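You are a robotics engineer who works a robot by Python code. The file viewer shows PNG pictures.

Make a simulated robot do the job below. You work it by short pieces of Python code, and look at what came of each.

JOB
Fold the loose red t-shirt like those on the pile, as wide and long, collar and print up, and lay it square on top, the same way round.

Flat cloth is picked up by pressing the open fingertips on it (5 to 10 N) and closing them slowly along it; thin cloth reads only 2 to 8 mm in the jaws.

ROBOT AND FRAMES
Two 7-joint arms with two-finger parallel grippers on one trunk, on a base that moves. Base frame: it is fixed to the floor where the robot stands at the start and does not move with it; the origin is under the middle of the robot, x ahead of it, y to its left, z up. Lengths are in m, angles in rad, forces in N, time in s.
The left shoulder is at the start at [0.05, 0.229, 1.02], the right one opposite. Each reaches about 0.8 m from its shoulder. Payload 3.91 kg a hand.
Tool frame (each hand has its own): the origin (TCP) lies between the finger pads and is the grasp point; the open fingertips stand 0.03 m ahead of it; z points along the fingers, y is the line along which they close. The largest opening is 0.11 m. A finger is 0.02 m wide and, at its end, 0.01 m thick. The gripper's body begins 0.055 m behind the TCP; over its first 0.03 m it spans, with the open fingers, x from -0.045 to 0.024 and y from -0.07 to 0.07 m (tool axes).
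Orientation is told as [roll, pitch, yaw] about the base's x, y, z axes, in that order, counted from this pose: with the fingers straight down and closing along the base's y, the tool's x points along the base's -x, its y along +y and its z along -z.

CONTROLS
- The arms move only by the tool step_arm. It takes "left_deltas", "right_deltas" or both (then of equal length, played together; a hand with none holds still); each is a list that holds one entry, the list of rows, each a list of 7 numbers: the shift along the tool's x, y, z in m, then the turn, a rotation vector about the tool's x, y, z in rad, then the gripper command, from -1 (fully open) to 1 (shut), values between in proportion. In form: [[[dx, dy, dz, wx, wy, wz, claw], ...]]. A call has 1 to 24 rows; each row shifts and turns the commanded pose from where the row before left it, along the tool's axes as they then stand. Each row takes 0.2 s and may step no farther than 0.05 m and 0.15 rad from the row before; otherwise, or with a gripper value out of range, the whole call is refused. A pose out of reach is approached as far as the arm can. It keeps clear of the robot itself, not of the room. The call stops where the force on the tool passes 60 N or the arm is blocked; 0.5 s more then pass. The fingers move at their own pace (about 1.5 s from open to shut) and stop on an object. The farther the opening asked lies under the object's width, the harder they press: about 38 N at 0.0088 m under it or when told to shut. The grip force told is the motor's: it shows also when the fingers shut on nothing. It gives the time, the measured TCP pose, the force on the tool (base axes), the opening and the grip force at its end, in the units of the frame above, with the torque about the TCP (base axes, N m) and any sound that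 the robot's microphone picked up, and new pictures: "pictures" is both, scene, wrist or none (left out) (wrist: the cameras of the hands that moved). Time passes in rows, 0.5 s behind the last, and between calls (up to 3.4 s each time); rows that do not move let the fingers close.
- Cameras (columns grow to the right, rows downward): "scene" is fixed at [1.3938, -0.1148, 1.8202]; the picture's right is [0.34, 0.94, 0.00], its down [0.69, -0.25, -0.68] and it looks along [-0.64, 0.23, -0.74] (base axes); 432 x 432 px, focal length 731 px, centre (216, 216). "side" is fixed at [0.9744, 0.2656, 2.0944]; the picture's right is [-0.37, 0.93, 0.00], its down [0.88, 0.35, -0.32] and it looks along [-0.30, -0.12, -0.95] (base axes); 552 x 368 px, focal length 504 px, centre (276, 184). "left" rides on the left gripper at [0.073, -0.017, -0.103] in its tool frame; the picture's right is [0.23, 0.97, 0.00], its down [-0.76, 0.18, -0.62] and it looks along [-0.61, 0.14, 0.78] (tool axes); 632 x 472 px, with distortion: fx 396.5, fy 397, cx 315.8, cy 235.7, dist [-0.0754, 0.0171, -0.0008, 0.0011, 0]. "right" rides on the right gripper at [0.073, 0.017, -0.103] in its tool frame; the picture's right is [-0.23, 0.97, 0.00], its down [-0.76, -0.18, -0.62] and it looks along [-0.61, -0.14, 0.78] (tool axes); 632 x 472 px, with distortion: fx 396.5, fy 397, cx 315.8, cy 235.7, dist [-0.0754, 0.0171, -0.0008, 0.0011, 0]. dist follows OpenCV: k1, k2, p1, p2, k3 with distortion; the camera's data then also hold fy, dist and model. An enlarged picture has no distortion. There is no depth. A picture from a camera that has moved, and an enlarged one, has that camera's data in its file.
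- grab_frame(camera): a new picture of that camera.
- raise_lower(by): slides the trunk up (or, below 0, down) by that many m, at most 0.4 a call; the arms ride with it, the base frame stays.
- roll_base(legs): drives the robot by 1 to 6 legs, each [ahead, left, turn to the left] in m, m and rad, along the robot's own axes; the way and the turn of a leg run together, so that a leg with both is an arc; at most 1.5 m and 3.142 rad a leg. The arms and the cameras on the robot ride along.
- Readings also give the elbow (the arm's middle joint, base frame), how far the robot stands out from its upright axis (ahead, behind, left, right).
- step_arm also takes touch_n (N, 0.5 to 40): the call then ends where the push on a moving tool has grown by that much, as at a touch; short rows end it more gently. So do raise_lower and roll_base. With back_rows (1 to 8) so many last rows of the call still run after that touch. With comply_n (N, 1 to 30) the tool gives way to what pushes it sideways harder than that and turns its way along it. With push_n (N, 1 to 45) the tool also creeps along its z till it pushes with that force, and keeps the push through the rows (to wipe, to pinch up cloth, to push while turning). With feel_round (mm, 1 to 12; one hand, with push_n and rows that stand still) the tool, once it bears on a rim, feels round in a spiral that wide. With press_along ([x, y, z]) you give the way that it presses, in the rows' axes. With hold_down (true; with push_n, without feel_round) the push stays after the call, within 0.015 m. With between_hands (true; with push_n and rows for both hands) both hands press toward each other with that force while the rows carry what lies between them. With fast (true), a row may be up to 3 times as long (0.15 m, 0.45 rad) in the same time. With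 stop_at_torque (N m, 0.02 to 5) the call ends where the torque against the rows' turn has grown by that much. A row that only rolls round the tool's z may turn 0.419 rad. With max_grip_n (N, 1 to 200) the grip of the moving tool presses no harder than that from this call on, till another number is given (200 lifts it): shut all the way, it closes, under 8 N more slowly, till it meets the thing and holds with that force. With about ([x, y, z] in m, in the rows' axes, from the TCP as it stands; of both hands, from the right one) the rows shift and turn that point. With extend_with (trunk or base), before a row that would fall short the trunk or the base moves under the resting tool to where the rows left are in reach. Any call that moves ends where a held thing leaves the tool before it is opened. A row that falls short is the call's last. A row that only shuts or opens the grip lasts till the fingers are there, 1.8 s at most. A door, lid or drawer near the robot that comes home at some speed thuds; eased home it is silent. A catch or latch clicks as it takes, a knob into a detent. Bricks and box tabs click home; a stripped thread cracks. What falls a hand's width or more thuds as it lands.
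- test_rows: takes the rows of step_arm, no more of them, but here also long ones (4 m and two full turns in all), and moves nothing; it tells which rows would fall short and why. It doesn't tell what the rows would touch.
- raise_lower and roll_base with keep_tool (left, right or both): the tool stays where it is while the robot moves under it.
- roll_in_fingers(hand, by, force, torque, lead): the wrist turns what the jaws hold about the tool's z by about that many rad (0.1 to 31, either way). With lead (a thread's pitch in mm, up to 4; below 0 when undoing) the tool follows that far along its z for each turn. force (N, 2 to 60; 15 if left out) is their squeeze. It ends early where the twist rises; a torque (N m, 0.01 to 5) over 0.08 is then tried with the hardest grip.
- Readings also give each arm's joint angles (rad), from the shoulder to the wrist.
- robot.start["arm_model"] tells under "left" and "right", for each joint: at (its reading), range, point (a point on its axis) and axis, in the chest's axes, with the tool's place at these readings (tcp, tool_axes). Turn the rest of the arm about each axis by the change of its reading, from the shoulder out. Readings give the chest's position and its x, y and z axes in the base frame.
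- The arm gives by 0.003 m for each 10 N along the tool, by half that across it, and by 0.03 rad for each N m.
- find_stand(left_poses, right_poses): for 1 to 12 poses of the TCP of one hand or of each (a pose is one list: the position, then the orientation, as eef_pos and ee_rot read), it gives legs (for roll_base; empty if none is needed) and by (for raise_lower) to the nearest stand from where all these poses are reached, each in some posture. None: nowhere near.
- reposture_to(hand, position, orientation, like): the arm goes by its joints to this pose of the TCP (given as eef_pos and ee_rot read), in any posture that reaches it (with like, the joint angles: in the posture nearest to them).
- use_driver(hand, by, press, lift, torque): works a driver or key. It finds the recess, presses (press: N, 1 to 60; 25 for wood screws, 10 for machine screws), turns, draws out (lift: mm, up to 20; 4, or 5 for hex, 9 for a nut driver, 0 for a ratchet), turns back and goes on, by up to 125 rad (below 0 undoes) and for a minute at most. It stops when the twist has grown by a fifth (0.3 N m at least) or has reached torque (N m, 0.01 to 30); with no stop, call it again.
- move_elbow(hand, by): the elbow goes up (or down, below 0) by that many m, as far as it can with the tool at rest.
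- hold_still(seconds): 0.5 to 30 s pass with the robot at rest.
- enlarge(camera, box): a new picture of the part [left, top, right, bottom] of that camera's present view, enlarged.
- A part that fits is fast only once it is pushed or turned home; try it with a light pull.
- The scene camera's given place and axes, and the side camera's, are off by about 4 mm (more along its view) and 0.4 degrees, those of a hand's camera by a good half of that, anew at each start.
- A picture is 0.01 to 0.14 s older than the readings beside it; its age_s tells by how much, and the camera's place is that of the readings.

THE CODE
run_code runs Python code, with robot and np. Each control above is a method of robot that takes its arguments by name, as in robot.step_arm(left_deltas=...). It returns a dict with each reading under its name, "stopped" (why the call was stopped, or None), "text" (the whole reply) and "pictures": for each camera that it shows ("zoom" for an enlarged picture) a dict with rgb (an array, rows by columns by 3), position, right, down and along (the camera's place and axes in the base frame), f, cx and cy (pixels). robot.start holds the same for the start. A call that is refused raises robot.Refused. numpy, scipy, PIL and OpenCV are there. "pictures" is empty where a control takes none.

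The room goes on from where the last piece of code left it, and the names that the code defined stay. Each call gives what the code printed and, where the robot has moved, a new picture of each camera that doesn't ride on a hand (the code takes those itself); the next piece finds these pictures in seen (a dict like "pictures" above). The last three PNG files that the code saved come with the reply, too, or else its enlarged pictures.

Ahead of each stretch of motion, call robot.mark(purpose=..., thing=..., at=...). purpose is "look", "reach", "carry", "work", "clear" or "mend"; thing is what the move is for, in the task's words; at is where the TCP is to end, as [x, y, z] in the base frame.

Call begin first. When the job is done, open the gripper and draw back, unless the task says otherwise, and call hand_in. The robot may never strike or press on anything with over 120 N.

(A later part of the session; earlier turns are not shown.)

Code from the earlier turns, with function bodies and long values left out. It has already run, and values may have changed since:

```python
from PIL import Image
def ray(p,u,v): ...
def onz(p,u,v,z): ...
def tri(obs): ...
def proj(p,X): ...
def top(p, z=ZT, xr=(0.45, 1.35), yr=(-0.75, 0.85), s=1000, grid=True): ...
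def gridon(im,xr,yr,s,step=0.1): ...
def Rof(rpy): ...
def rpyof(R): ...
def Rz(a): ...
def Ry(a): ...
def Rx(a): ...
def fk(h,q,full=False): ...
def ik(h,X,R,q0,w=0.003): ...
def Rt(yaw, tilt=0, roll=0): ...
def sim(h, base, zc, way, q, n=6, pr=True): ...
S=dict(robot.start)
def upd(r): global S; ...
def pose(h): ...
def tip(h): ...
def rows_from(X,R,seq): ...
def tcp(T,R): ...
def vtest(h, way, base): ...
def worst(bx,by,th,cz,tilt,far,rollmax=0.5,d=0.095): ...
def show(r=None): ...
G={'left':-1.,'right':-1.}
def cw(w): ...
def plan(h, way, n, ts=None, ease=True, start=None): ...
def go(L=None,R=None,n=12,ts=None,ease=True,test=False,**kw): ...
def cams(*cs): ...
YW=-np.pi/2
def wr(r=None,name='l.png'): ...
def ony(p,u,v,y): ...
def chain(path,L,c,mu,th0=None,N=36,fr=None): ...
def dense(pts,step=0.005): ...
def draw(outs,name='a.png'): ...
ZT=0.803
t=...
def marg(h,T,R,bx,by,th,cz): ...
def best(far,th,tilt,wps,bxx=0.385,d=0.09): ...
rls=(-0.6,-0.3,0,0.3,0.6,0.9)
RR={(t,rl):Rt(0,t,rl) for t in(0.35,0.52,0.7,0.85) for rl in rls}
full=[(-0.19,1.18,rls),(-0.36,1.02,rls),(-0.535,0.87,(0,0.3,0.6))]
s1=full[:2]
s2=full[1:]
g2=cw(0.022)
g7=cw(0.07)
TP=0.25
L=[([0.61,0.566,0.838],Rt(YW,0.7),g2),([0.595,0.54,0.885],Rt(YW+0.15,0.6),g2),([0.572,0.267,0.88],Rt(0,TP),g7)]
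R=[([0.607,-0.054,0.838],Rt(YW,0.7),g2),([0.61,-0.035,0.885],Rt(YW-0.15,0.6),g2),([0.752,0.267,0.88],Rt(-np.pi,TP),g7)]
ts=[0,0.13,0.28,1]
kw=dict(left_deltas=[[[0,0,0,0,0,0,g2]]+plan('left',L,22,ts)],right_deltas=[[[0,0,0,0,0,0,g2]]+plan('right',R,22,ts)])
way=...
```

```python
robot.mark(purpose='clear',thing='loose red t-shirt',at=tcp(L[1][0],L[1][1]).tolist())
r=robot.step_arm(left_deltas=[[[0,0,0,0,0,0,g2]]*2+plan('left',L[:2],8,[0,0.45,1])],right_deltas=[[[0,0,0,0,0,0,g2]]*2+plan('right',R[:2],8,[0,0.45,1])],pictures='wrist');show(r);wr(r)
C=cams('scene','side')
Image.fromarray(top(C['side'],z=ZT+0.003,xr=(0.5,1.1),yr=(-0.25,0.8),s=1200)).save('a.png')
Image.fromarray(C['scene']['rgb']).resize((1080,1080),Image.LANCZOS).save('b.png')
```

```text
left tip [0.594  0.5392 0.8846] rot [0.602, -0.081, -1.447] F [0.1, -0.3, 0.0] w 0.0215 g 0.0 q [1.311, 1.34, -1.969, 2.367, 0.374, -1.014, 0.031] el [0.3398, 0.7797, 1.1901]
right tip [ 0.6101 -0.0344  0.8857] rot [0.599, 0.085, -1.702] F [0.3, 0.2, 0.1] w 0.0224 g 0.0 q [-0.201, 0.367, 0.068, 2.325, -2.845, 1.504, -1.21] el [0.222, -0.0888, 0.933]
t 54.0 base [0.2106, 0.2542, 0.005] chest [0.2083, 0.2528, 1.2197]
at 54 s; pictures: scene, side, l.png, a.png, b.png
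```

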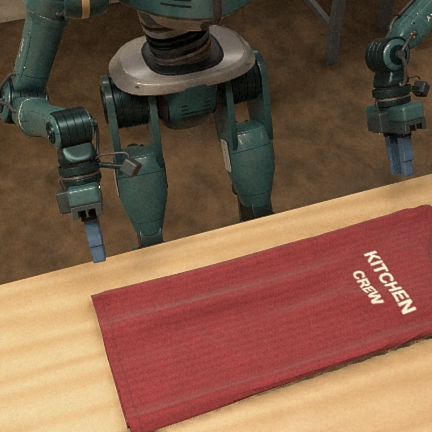

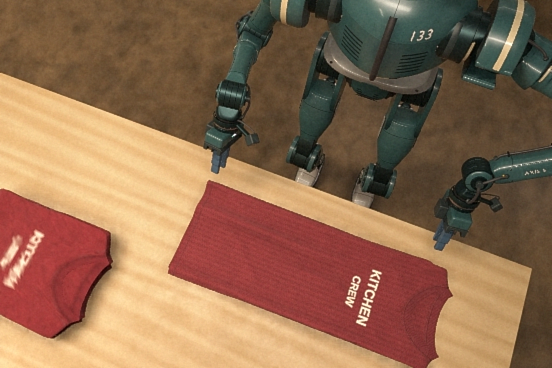

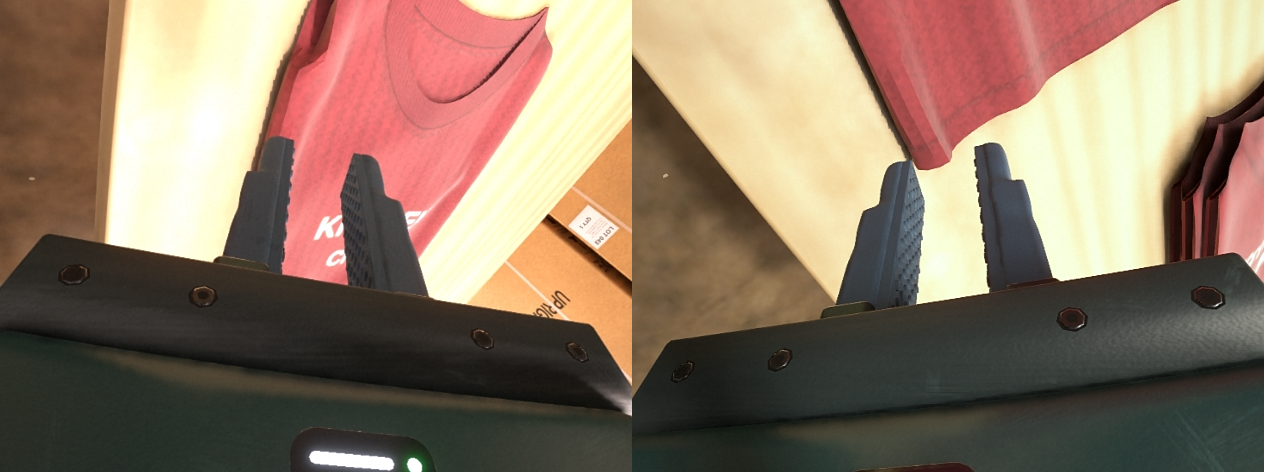

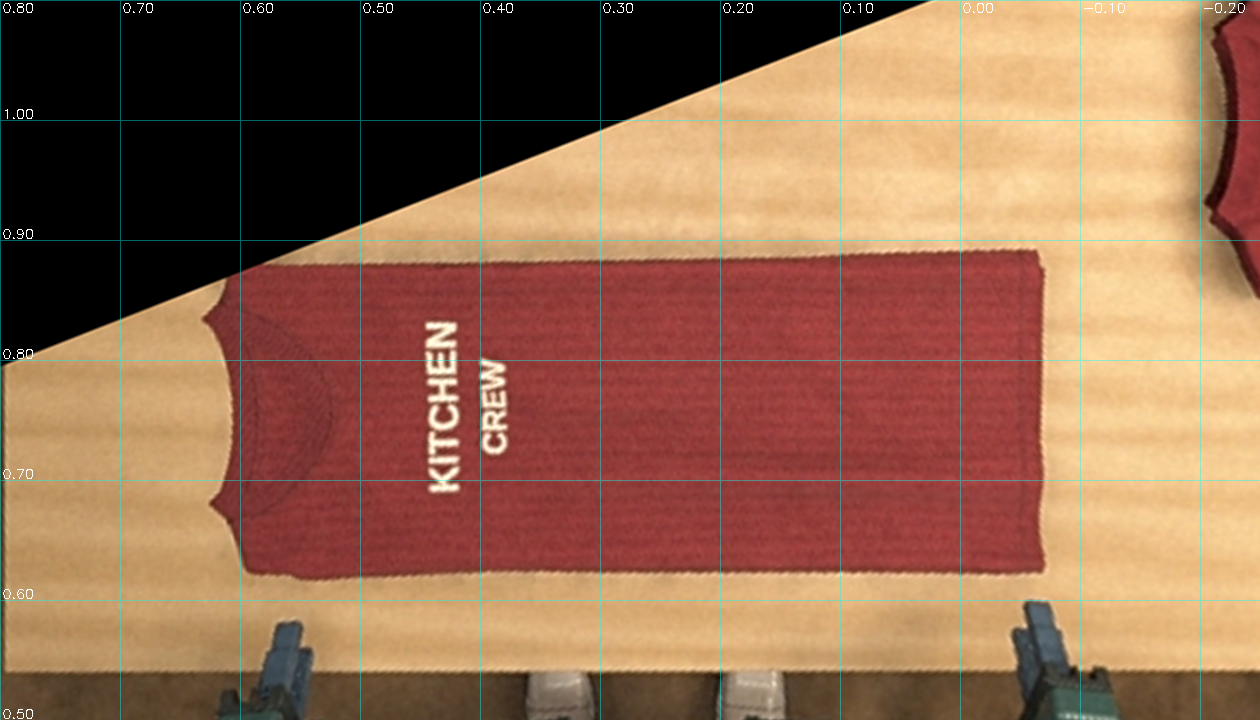

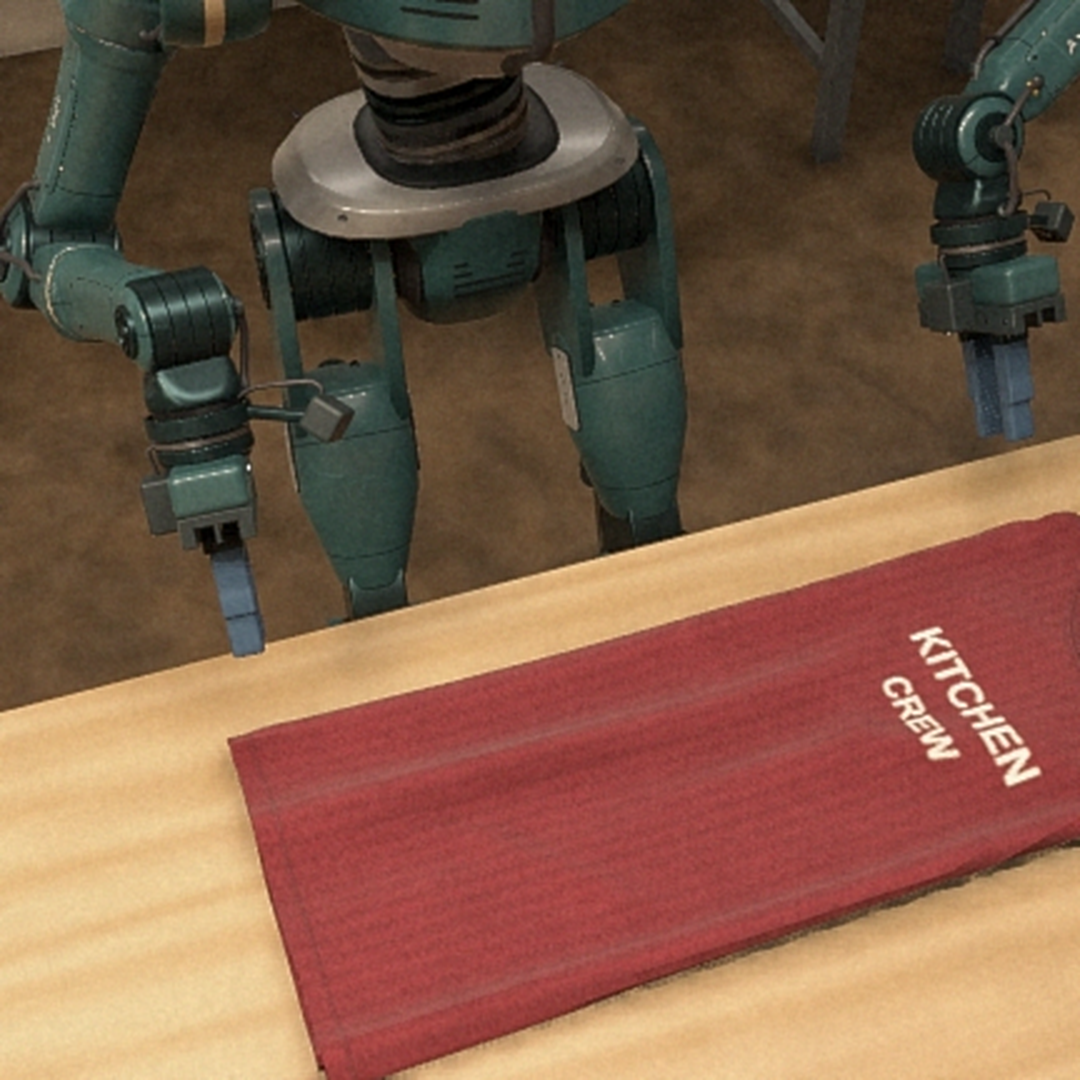

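```python
a=robot.enlarge(camera='right',box=[220,0,560,200])['pictures']['zoom']
b=robot.enlarge(camera='scene',box=[70,280,222,432])['pictures']['zoom']
c=robot.enlarge(camera='left',box=[240,0,570,250])['pictures']['zoom']
def enh(im,s=2): 
    im=np.clip(255*(im/255.)**0.8*1.1,0,255).astype(np.uint8);return Image.fromarray(im).resize((im.shape[1]*s,im.shape[0]*s),Image.LANCZOS)
enh(a['rgb']).save('a.png');enh(b['rgb']).save('b.png');enh(c['rgb']).save('c.png')
```

```text
at 54 s; pictures: a.png, b.png, c.png
```

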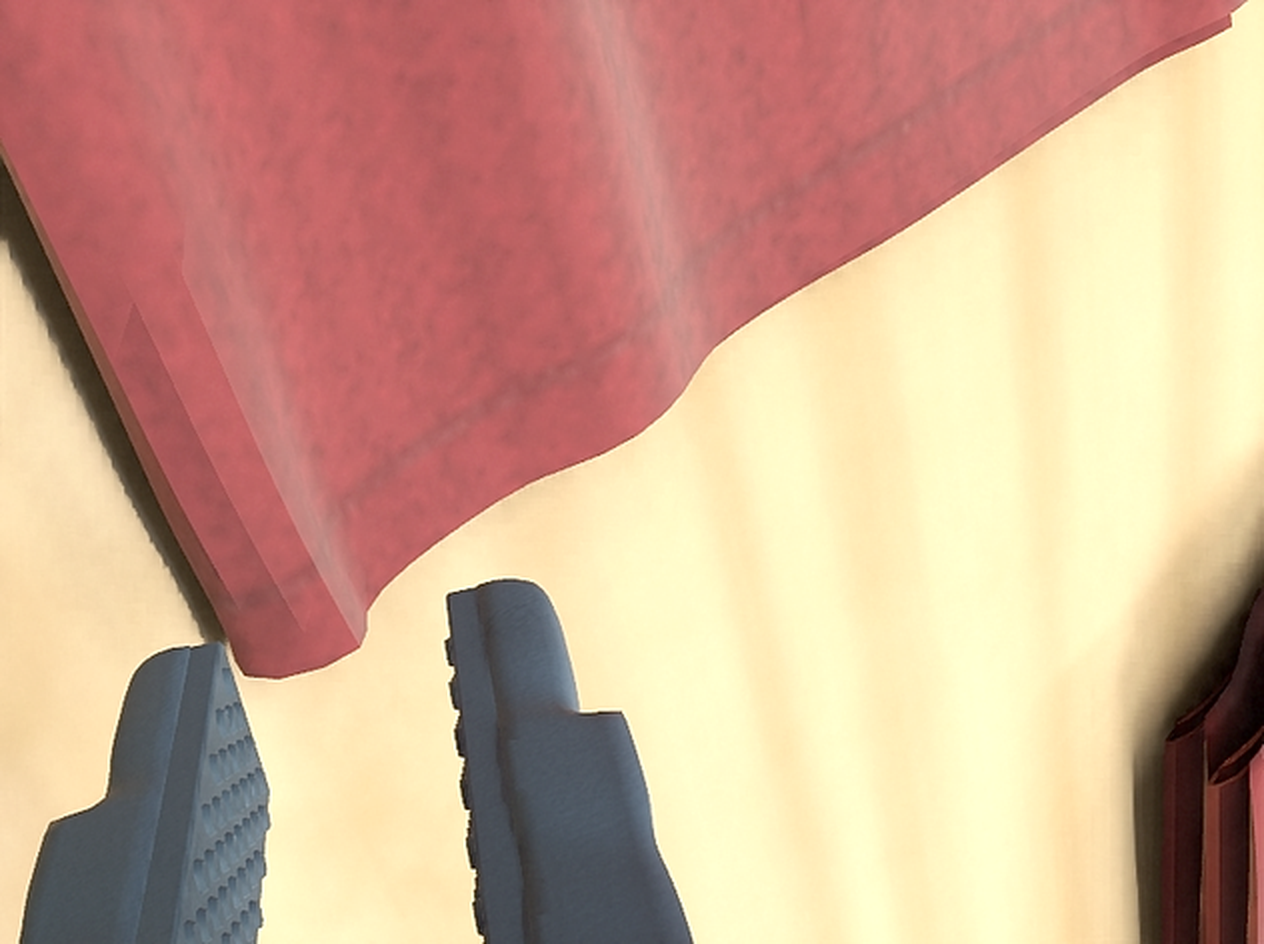

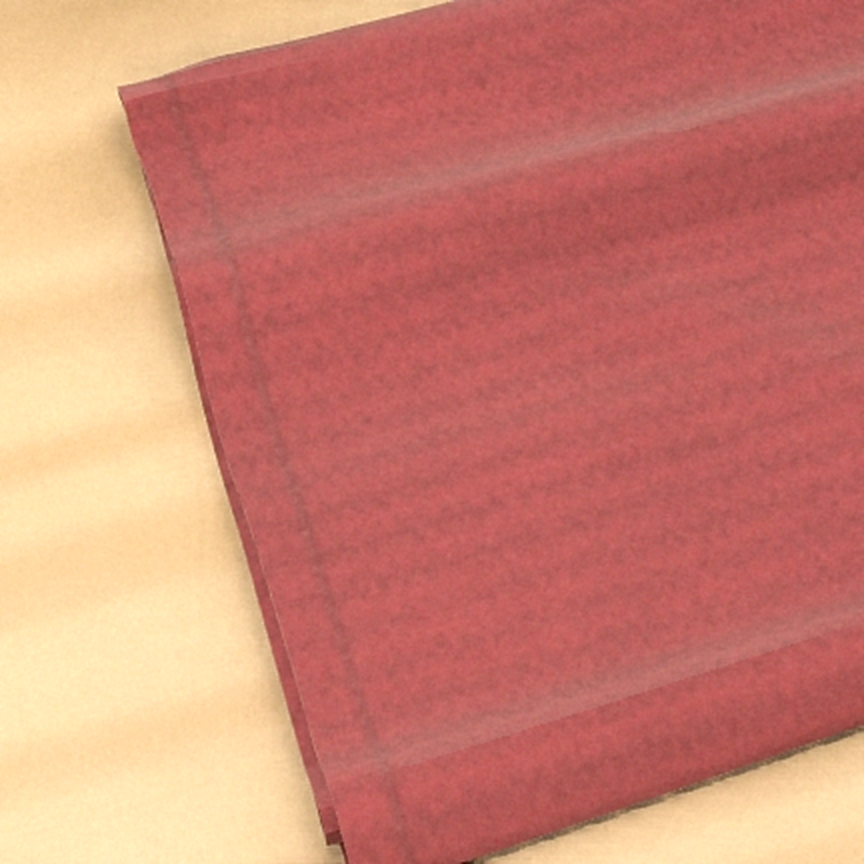

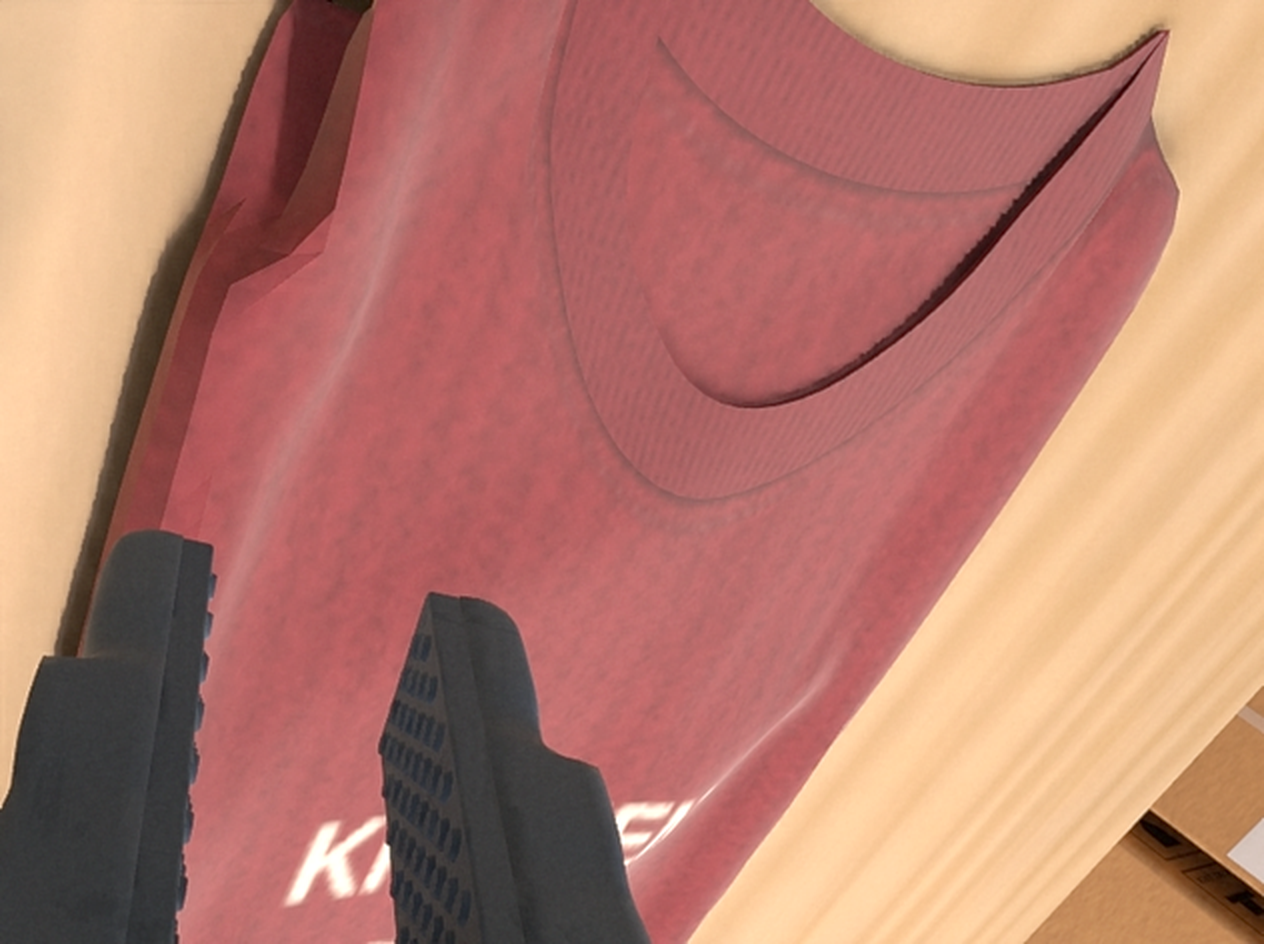

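```python
L=[([0.578,0.267,0.875],Rt(0,TP),g7)];R=[([0.75,0.267,0.875],Rt(-np.pi,TP),g7)]
t=robot.test_rows(left_deltas=[plan('left',L,14)],right_deltas=[plan('right',R,14)])['text'];print(t)
if t.startswith('every'):
    robot.mark(purpose='reach',thing='loose red t-shirt',at=tcp([0.84,0.267,0.82],Rt(0,TP)).tolist())
    r=go(L,R,n=14)
    print(S['stands out'])
```

```text
every row is in reach
left tip [0.5774 0.2669 0.8761] rot [-0.003, -0.25, 0.002] F [0.2, -0.2, -0.1] w 0.0685 g 0.1 q [1.044, 0.339, -1.504, 1.991, 0.819, -1.667, 1.583] el [0.5162, 0.5679, 1.0711]
right tip [0.7489 0.2676 0.8752] rot [0.004, 0.251, -3.14] F [0.2, 0.0, 0.2] w 0.0703 g 0.1 q [0.956, 0.049, -1.072, 1.264, -2.517, 1.609, 0.967] el [0.519, 0.0272, 1.0491]
t 57.2 base [0.2106, 0.2542, 0.005] chest [0.2083, 0.2528, 1.2201]
[0.6, 0.3, 0.37, 0.3]
at 57 s; pictures: scene, side
```

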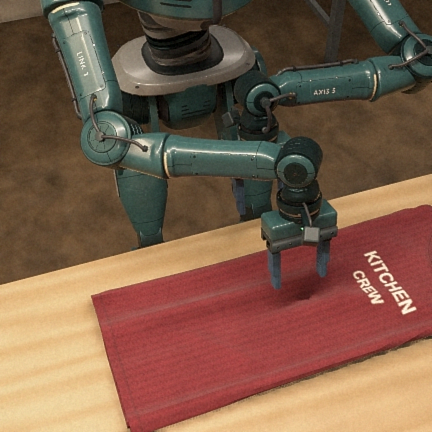

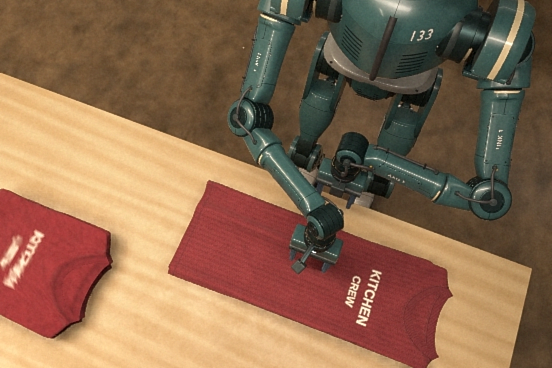

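```python
def vtest2(steps):
    # steps: (base(x,y,th), chest z, (tipL,RL), (tipR,RR))
    cx,cy,cth=S['robot x, y, heading'];cz=S['chest position'][2];kw={}
    for i,h in enumerate(('left','right')):
        seq=[]
        for st in steps:
            bx,by,th=st[0];M=Rz(cth)@Rz(th).T;T,R=st[2+i]
            seq.append((M@(tcp(T,R)-np.array([bx,by,st[1]]))+np.array([cx,cy,cz]),M@R,0))
        kw[h+'_deltas']=[rows_from(*pose(h),seq)]
    return robot.test_rows(**kw)['text']
def both(xc,y,z,tl,tr,rl=0,rr=0,d=0.086):
    return ([xc-d,y,z],Rt(0,tl,rl)),([xc+d,y,z],Rt(-np.pi,tr,rr))
b0=(0.30,0.254,0)
for by1,by2,tl,tr in((-0.16,-0.42,0.45,0.52),(-0.2,-0.42,0.45,0.52),(-0.2,-0.40,0.45,0.52),(-0.2,-0.42,0.55,0.6)):
    b1=(0.385,by1,0);b2=(0.385,by2,0)
    st=[(b0,1.22,*both(0.754,0.267,0.81,TP,TP)),(b0,1.22,*both(0.754,0.267,1.0,TP,TP)),(b0,1.22,*both(0.80,0.267,1.21,0.4,0.4)),
        (b1,1.22,*both(0.995,-0.14,1.21,tl,tr)),(b1,1.22,*both(0.995,-0.25,1.13,tl,tr)),(b1,1.22,*both(0.995,-0.35,1.04,tl,tr,0,0.2)),
        (b2,1.22,*both(0.995,-0.35,1.04,tl,tr,0,0.2)),(b2,1.22,*both(0.995,-0.45,0.94,tl,tr,0.1,0.3)),(b2,1.22,*both(0.995,-0.535,0.87,tl,tr,0.3,0.4))]
    print(by1,by2,tl,tr,vtest2(st))
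```

```text
-0.16 -0.42 0.45 0.52 left hand would fall short: row 4 (row 4: the arm would meet the other arm; short by 0.026 m and 0.017 rad; the last pose is in reach with the trunk moved by -0.2 m; with extend_with the robot looks for a place from which the rows are in reach)
right hand would fall short: row 4 (row 4: the arm would meet the other arm; short by 0.025 m and 0.035 rad; another posture of the arm reaches the last pose; with extend_with the robot looks for a place from which the rows are in reach)
-0.2 -0.42 0.45 0.52 left hand would fall short: row 4 (row 4: the arm would meet the other arm; short by 0.031 m and 0.017 rad; the last pose is in reach with the trunk moved by -0.2 m; with extend_with the robot looks for a place from which the rows are in reach)
right hand would fall short: row 4, 5 (row 4: the arm would meet the other arm; short by 0.044 m and 0.035 rad; another posture of the arm reaches the last pose; with extend_with the robot looks for a place from which the rows are in reach)
-0.2 -0.4 0.45 0.52 left hand would fall short: row 4, 9 (row 4: the arm would meet the other arm; short by 0.031 m and 0.017 rad; the last pose is in reach with the trunk moved by -0.2 m; with extend_with the robot looks for a place from which the rows are in reach)
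right hand would fall short: row 4, 5 (row 4: the arm would meet the other arm; short by 0.044 m and 0.035 rad; another posture of the arm reaches the last pose; with extend_with the robot looks for a place from which the rows are in reach)
-0.2 -0.42 0.55 0.6 right hand would fall short: row 4 (row 4: the arm is stretched; short by 0.019 m and 0.035 rad; another posture of the arm reaches the last pose; with extend_with the robot looks for a place from which the rows are in reach)
at 57 s; pictures: scene, side
```

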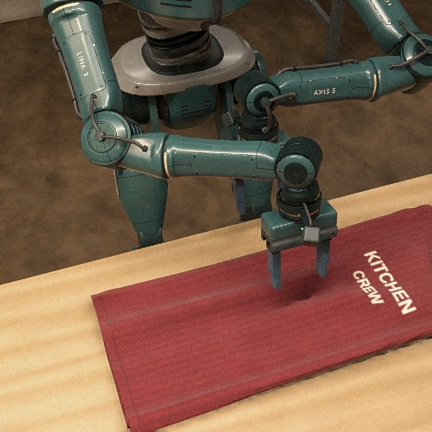

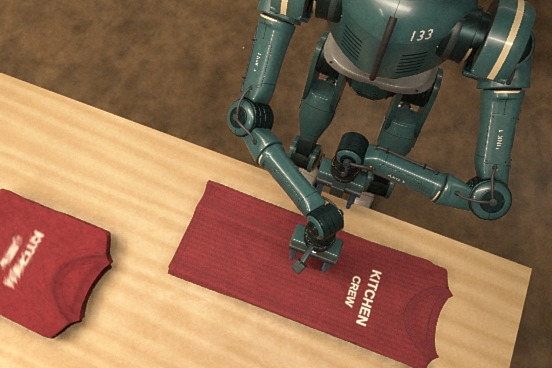

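```python
for by1,by2,tl,tr,rl,rr,cz1 in((-0.16,-0.42,0.52,0.52,0,0.25,1.22),(-0.16,-0.42,0.52,0.52,0.15,0.15,1.22),(-0.15,-0.42,0.55,0.55,0,0,1.22),(-0.16,-0.42,0.45,0.45,0,0.3,1.22),(-0.18,-0.43,0.5,0.5,0,0.3,1.22)):
    b1=(0.385,by1,0);b2=(0.385,by2,0);d=0.088
    st=[(b0,1.22,*both(0.754,0.267,0.81,TP,TP,d=d)),(b0,1.22,*both(0.754,0.267,1.0,TP,TP,d=d)),(b0,1.22,*both(0.80,0.267,1.21,0.4,0.4,d=d)),
        (b1,cz1,*both(0.995,-0.14,1.21,tl,tr,rl,rr,d)),(b1,cz1,*both(0.995,-0.25,1.13,tl,tr,rl,rr,d)),(b1,cz1,*both(0.995,-0.35,1.04,tl,tr,0,0.25,d)),
        (b2,cz1,*both(0.995,-0.35,1.04,tl,tr,0,0.25,d)),(b2,cz1,*both(0.995,-0.45,0.94,tl,tr,0.1,0.3,d)),(b2,cz1,*both(0.995,-0.535,0.87,tl,tr,0.3,0.4,d))]
    print(by1,by2,tl,tr,rl,rr,vtest2(st))
```

```text
-0.16 -0.42 0.52 0.52 0 0.25 every row is in reach
-0.16 -0.42 0.52 0.52 0.15 0.15 every row is in reach
-0.15 -0.42 0.55 0.55 0 0 left hand would fall short: row 4 (row 4: the arm would meet the other arm; short by 0.013 m and 0.017 rad; the last pose is in reach with the trunk moved by -0.2 m; with extend_with the robot looks for a place from which the rows are in reach)
right hand would fall short: row 4 (row 4: the arm would meet the other arm; short by 0.013 m and 0.017 rad; another posture of the arm reaches the last pose; with extend_with the robot looks for a place from which the rows are in reach)
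-0.16 -0.42 0.45 0.45 0 0.3 every row is in reach
-0.18 -0.43 0.5 0.5 0 0.3 every row is in reach
at 57 s; pictures: scene, side
```

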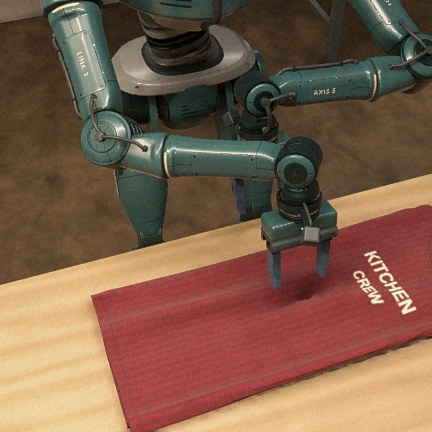

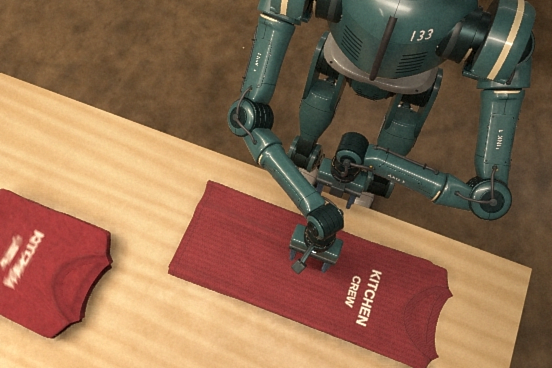

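```python
robot.mark(purpose='reach',thing='loose red t-shirt',at=tcp([0.84,0.267,0.825],Rt(0,TP)).tolist())
r=robot.roll_base(legs=[[0.09,0,-0.005]]);upd(r)
L=[([0.663,0.267,0.826],Rt(0,TP),g7)];R=[([0.839,0.267,0.826],Rt(-np.pi,TP),g7)]
r=go(L,R,n=6,pictures='wrist');wr(r);
Image.fromarray(top(cams('side')['side'],z=ZT+0.003,xr=(0.5,1.1),yr=(-0.25,0.8),s=1200)).save('a.png')
```

```text
left tip [0.6633 0.2671 0.8267] rot [-0.002, -0.251, -0.002] F [0.2, -0.4, 0.2] w 0.0685 g 0.1 q [0.965, 0.347, -1.571, 1.927, 0.714, -1.576, 1.578] el [0.5951, 0.568, 1.0502]
right tip [0.8395 0.2672 0.8262] rot [0.0, 0.246, 3.138] F [0.0, 0.2, 0.2] w 0.0703 g 0.0 q [0.939, 0.044, -1.168, 1.161, -2.492, 1.468, 0.981] el [0.6039, 0.028, 1.042]
t 60.0 base [0.2975, 0.2531, 0.002] chest [0.299, 0.2531, 1.2194]
at 60 s; pictures: scene, side, l.png, a.png
```

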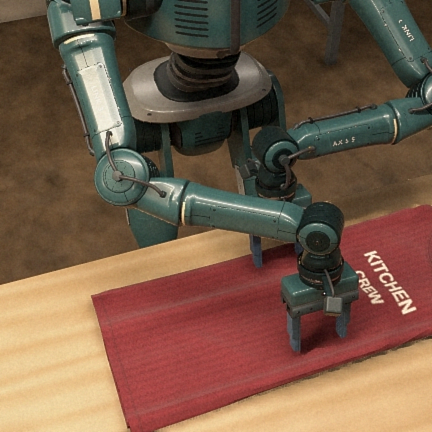

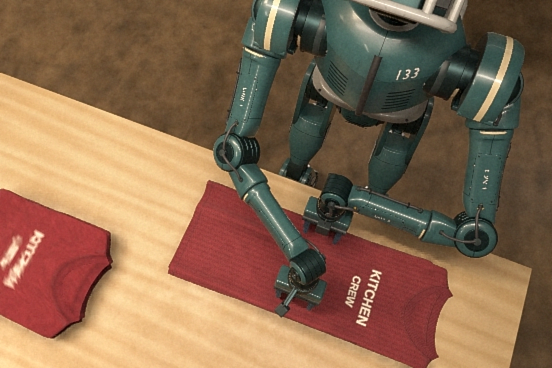

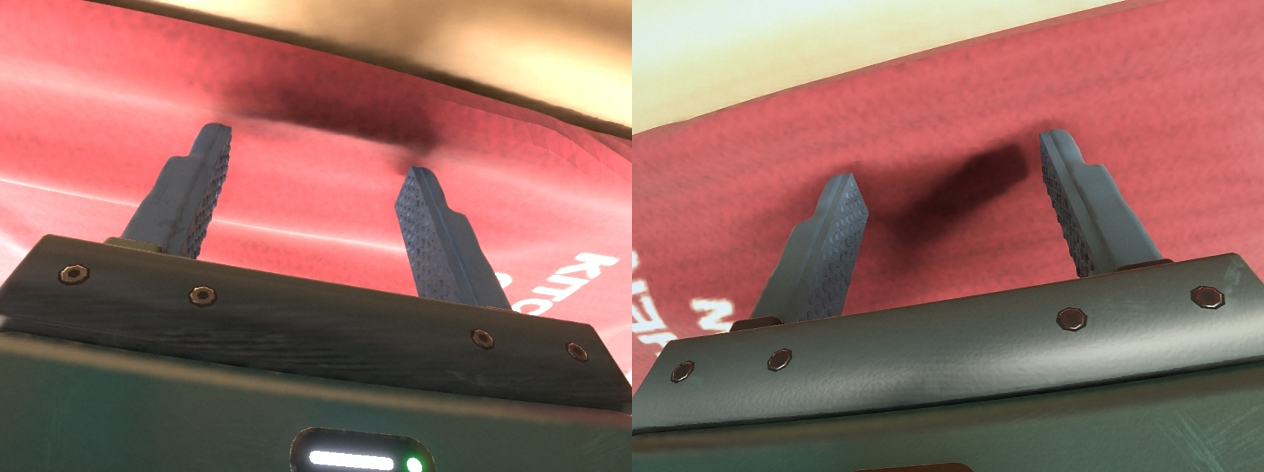

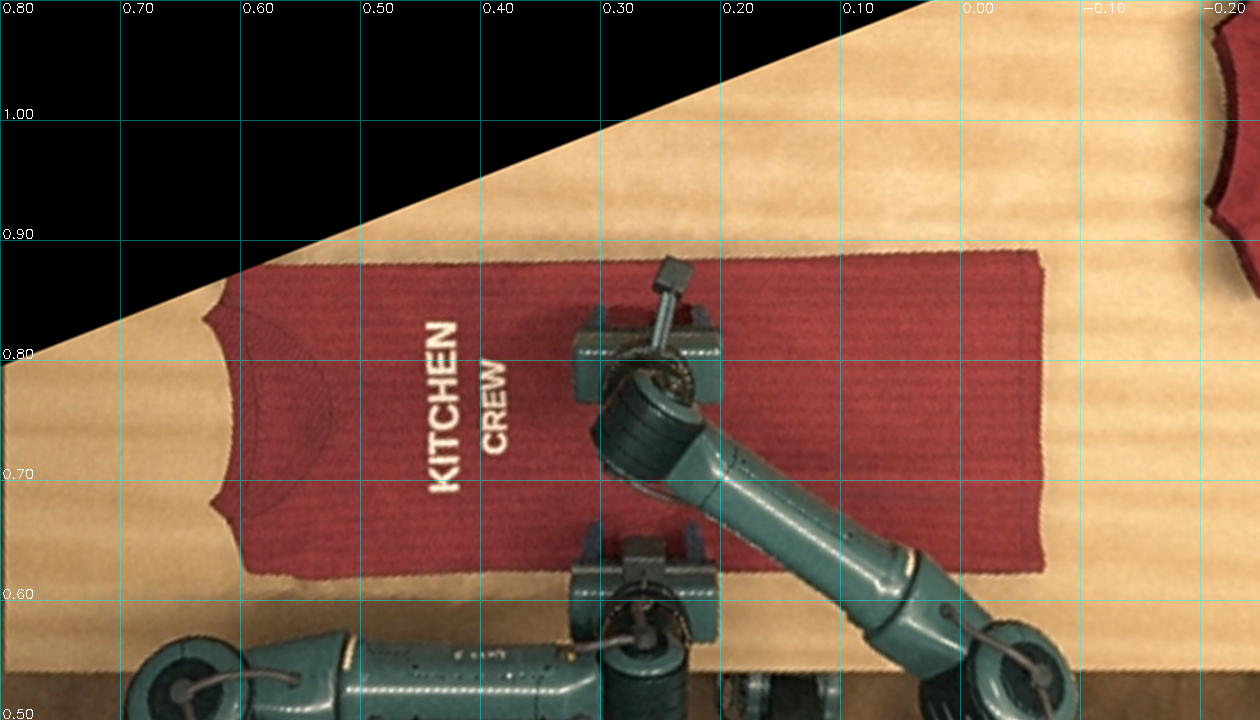

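```python
robot.mark(purpose='work',thing='loose red t-shirt',at=tcp([0.843,0.267,0.81],Rt(0,TP)).tolist())
rows=[[0,0,0,0,0,0,g7]]*9
r=robot.step_arm(left_deltas=[rows],right_deltas=[rows],push_n=8);show(r)
if min(S['left_wrist_force'][2],S['right_wrist_force'][2])>5.5:
    rows=[[0,0,0,0,0,0,float(g)] for g in np.r_[np.linspace(g7,cw(0.018),7)[1:],1,1]]
    r=robot.step_arm(left_deltas=[rows],right_deltas=[rows],push_n=8,pictures='wrist');G['left']=G['right']=1.;show(r);wr(r)
```

```text
left tip [0.6669 0.2666 0.8094] rot [-0.004, -0.251, -0.002] F [-2.5, 1.3, 10.3] w 0.0685 g 0.0 q [0.942, 0.342, -1.583, 1.876, 0.688, -1.531, 1.557] el [0.5911, 0.5669, 1.043]
right tip [0.8441 0.2678 0.8096] rot [-0.005, 0.248, 3.136] F [-1.5, -1.5, 7.3] w 0.0701 g 0.1 q [0.93, 0.024, -1.176, 1.091, -2.499, 1.408, 0.958] el [0.6019, 0.0338, 1.0401]
t 62.0 base [0.2974, 0.2531, 0.002] chest [0.2973, 0.2527, 1.2192]
left tip [0.6682 0.2663 0.8102] rot [0.002, -0.255, 0.002] F [0.5, 0.8, 6.0] w 0.0075 g 35.9 q [0.941, 0.337, -1.581, 1.873, 0.684, -1.539, 1.559] el [0.5909, 0.5651, 1.0432]
right tip [0.8458 0.2674 0.8097] rot [-0.003, 0.257, 3.14] F [0.0, -0.8, 9.3] w 0.0067 g 23.1 q [0.93, 0.026, -1.18, 1.093, -2.505, 1.403, 0.96] el [0.6019, 0.0338, 1.0401]
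t 66.0 base [0.2975, 0.2531, 0.002] chest [0.2975, 0.2528, 1.2191]
at 66 s; pictures: scene, side, l.png
```

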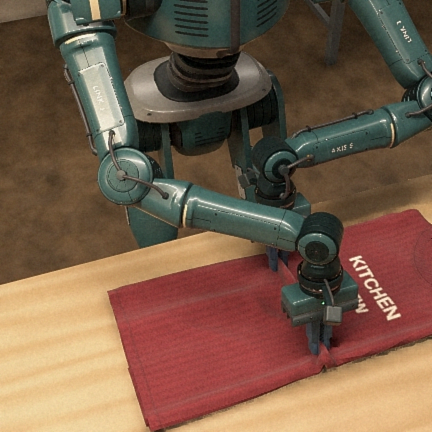

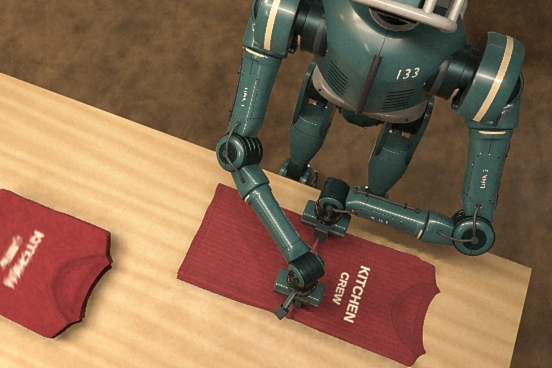

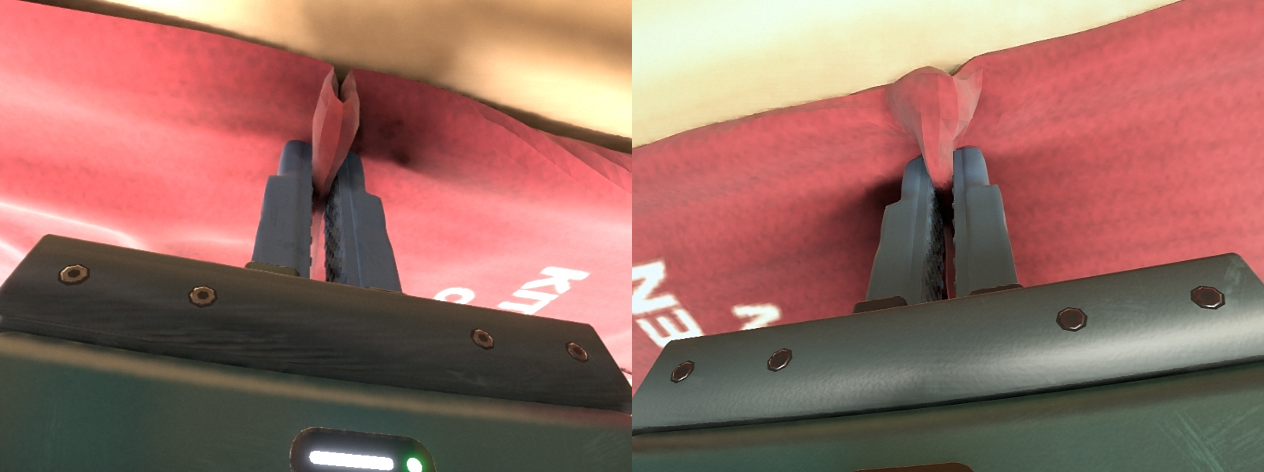

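```python
robot.mark(purpose='work',thing='loose red t-shirt',at=[0.84,0.267,1.05])
L=[([0.667,0.267,0.85],Rt(0,TP),1),([0.667,0.267,1.02],Rt(0,0.27),1)];R=[([0.846,0.267,0.85],Rt(-np.pi,TP),1),([0.848,0.267,1.02],Rt(-np.pi,0.27),1)]
r=go(L,R,n=16,pictures='wrist');wr(r);
```

```text
left tip [0.6679 0.268  1.0163] rot [-0.002, -0.269, -0.005] F [0.2, -0.3, -0.7] w 0.0075 g 35.3 q [1.468, 0.337, -1.449, 2.108, 1.264, -1.74, 1.721] el [0.6471, 0.5649, 1.1921]
right tip [0.8479 0.2678 1.0154] rot [0.001, 0.26, 3.14] F [-0.1, 0.1, -0.1] w 0.0067 g 22.8 q [1.288, 0.075, -1.127, 1.323, -2.206, 1.768, 1.056] el [0.6489, 0.0179, 1.142]
t 70.0 base [0.2975, 0.2531, 0.002] chest [0.2987, 0.2527, 1.2206]
at 70 s; pictures: scene, side, l.png
```

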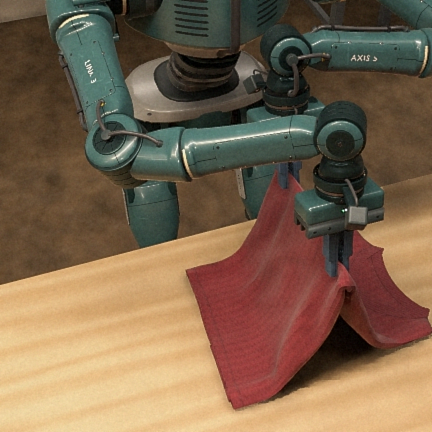

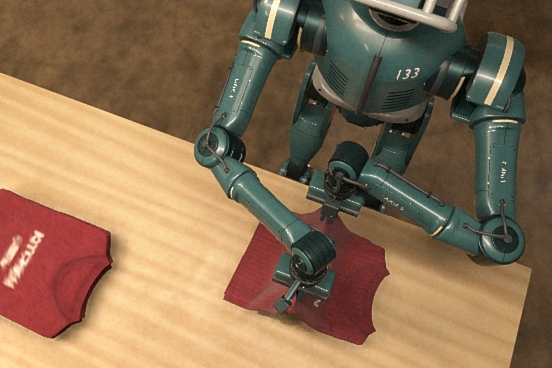

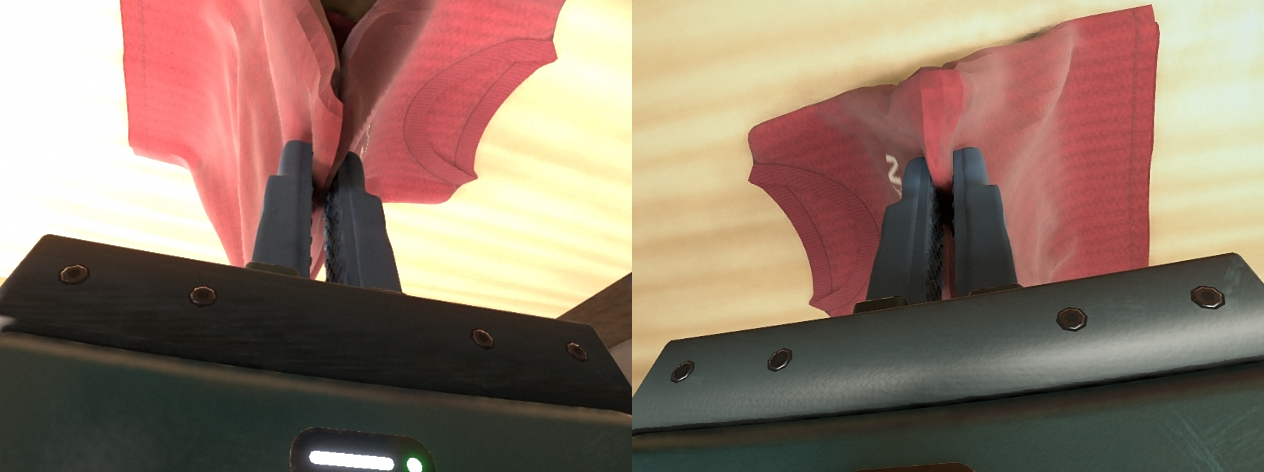

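```python
D=0.09
def two(pts):
    L=[];R=[]
    for (xc,y,z,t,rl,rr,*o) in pts:
        dy=o[0] if o else 0
        L.append(([xc-D,y+dy,z],Rt(0,t,rl),1));R.append(([xc+D,y-dy,z],Rt(-np.pi,t,rr),1))
    return L,R
L,R=two([(0.76,0.267,1.12,0.3,0,0),(0.785,0.27,1.185,0.35,0.03,0.06),(0.9075,0.29,1.21,0.48,0.1,0.25)])
t=robot.test_rows(left_deltas=[plan('left',L,22)],right_deltas=[plan('right',R,22)])['text'];print(t)
if t.startswith('every'):
    robot.mark(purpose='carry',thing='loose red t-shirt',at=tcp(R[-1][0],R[-1][1]).tolist())
    r=go(L,R,n=22,pictures='wrist');wr(r)
```

```text
right hand would fall short: row 22 (row 22: the arm is stretched; short by 0.005 m and 0.0 rad; the last pose is in reach with the trunk moved by 0.05 m; with extend_with the robot looks for a place from which the rows are in reach)
at 70 s; pictures: scene, side
```

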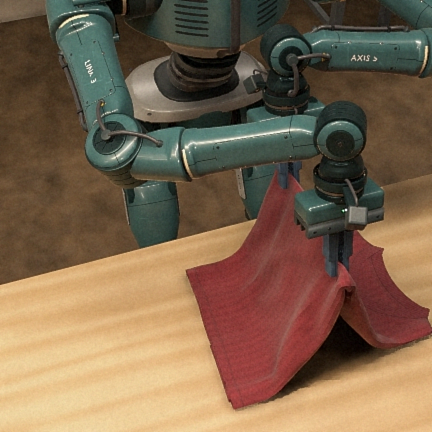

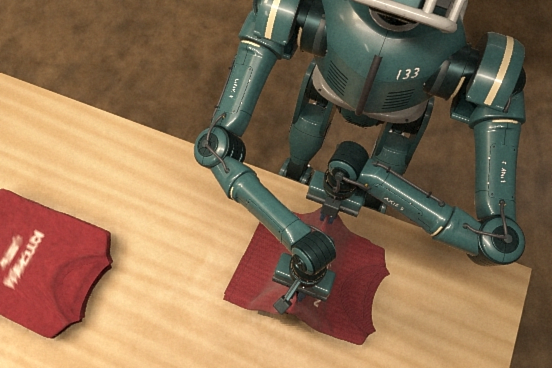

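```python
L,R=two([(0.76,0.267,1.12,0.3,0,0),(0.785,0.267,1.185,0.35,0.03,0.06),(0.895,0.267,1.205,0.48,0.1,0.25)])
t=robot.test_rows(left_deltas=[plan('left',L,22)],right_deltas=[plan('right',R,22)])['text'];print(t)
if t.startswith('every'):
    robot.mark(purpose='carry',thing='loose red t-shirt',at=tcp(R[-1][0],R[-1][1]).tolist())
    r=go(L,R,n=22,pictures='wrist');wr(r)
```

```text
every row is in reach
left tip [0.8055 0.2676 1.2042] rot [0.11, -0.471, -0.051] F [0.4, -0.3, -1.3] w 0.0075 g 35.4 q [1.972, 0.234, -1.491, 1.562, 1.477, -1.719, 1.278] el [0.6312, 0.534, 1.341]
right tip [0.9838 0.2678 1.2048] rot [-0.278, 0.469, 3.012] F [-0.2, 0.3, -0.3] w 0.0066 g 22.8 q [1.759, -0.068, -1.15, 0.609, -1.923, 1.429, 0.716] el [0.6491, 0.062, 1.2849]
t 75.0 base [0.2975, 0.2531, 0.002] chest [0.2988, 0.2527, 1.2202]
at 76 s; pictures: scene, side, l.png
```

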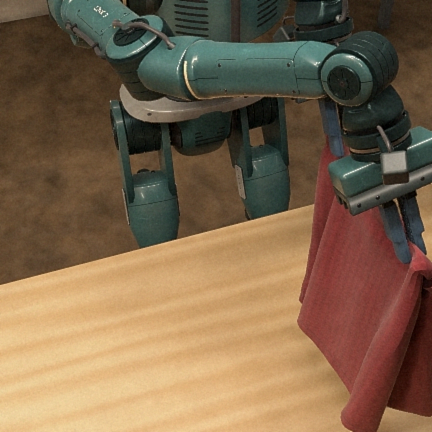

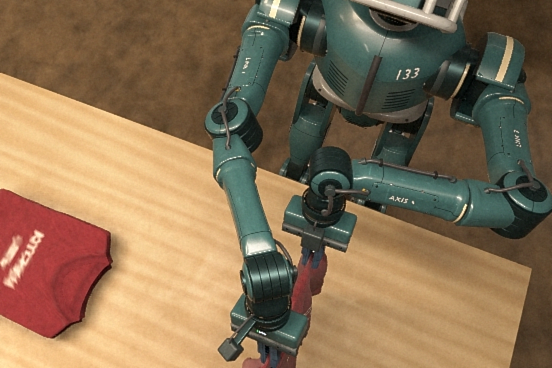

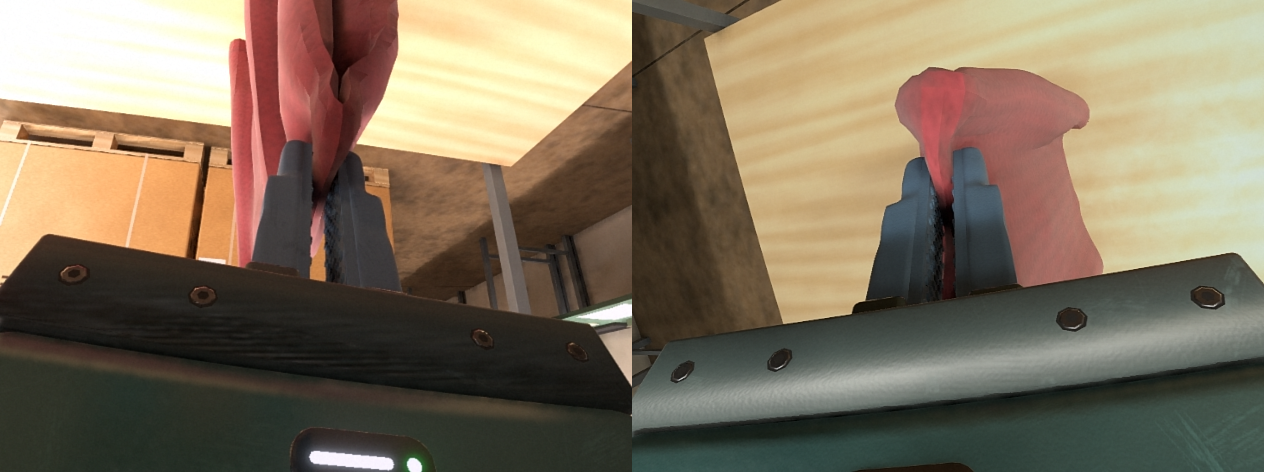

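```python
a=robot.enlarge(camera='scene',box=[200,200,432,432])['pictures']['zoom']
b=robot.enlarge(camera='right',box=[200,20,520,260])['pictures']['zoom']
c=robot.enlarge(camera='left',box=[160,0,480,240])['pictures']['zoom']
enh(a['rgb']).save('a.png');Image.fromarray(np.hstack([c['rgb'],b['rgb']])).save('b.png')
C=cams('scene','right','left')
print(tri([(C['scene'],345,425),(C['right'],455,122)]))
for u,v in((345,425),(298,322),(301,302)):print([ony(C['scene'],u,v,y) for y in (0.2,0.23,0.26)])
```

```text
(array([1.0015, 0.2202, 0.8562]), [0.0013, 0.0013])
[array([1.0234, 0.2   , 0.9117]), array([0.9881, 0.23  , 0.8251]), array([0.9528, 0.26  , 0.7386])]
[array([0.8646, 0.2   , 0.934 ]), array([0.8142, 0.23  , 0.8496]), array([0.7638, 0.26  , 0.7651])]
[array([0.8649, 0.2   , 0.9836]), array([0.8145, 0.23  , 0.9039]), array([0.7641, 0.26  , 0.8242])]
at 76 s; pictures: a.png, b.png
```

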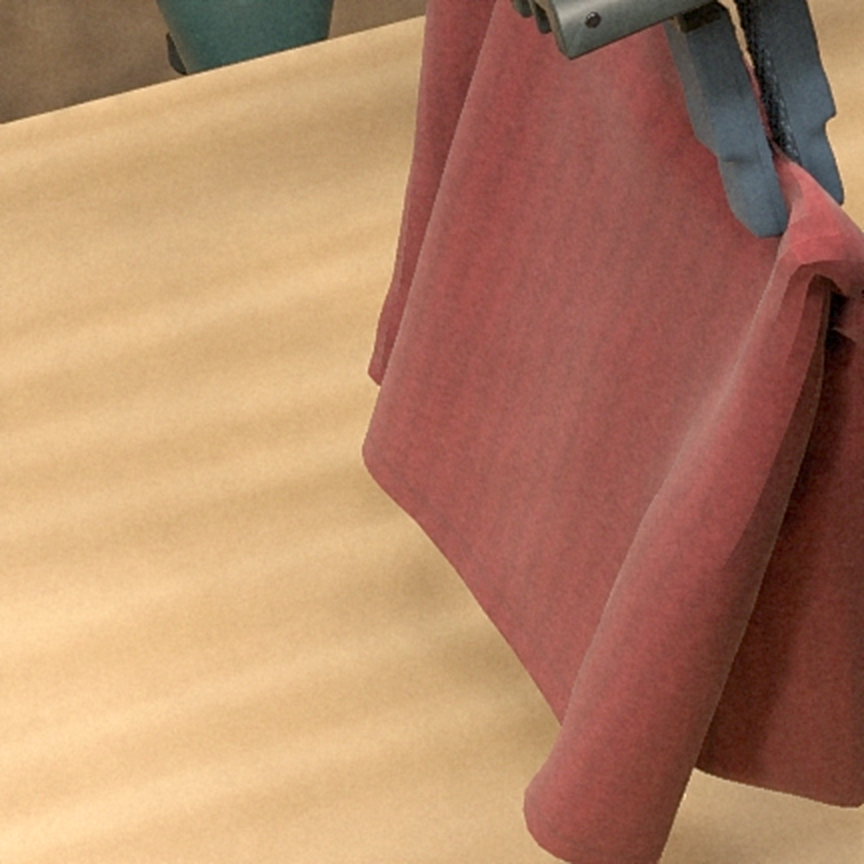

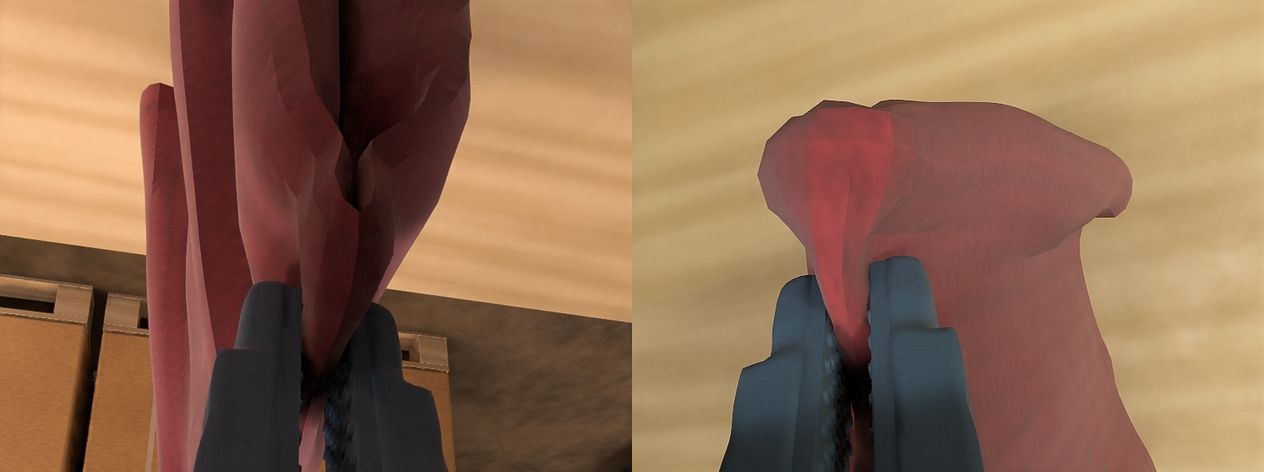

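```python
robot.mark(purpose='carry',thing='loose red t-shirt',at=[1.07,-0.125,1.23])
r=robot.roll_base(legs=[[0.092,-0.393,-0.002]]);show(r);p=wr()
a=robot.enlarge(camera='side',box=[0,150,300,350])['pictures']['zoom']
enh(a['rgb']).save('a.png')
```

```text
left tip [ 0.897 -0.123  1.204] rot [0.108, -0.471, -0.056] F [0.5, 0.0, -1.2] w 0.0075 g 35.8 q [1.972, 0.234, -1.491, 1.56, 1.475, -1.717, 1.278] el [0.7239, 0.1442, 1.3411]
right tip [ 1.0753 -0.1247  1.2045] rot [-0.277, 0.47, 3.004] F [-0.1, 0.4, -0.2] w 0.0066 g 22.4 q [1.758, -0.066, -1.15, 0.609, -1.923, 1.428, 0.716] el [0.7391, -0.328, 1.2849]
t 79.8 base [0.3868, -0.134, -0.01] chest [0.3899, -0.1335, 1.2197]
at 82 s; pictures: scene, side, l.png, a.png
```

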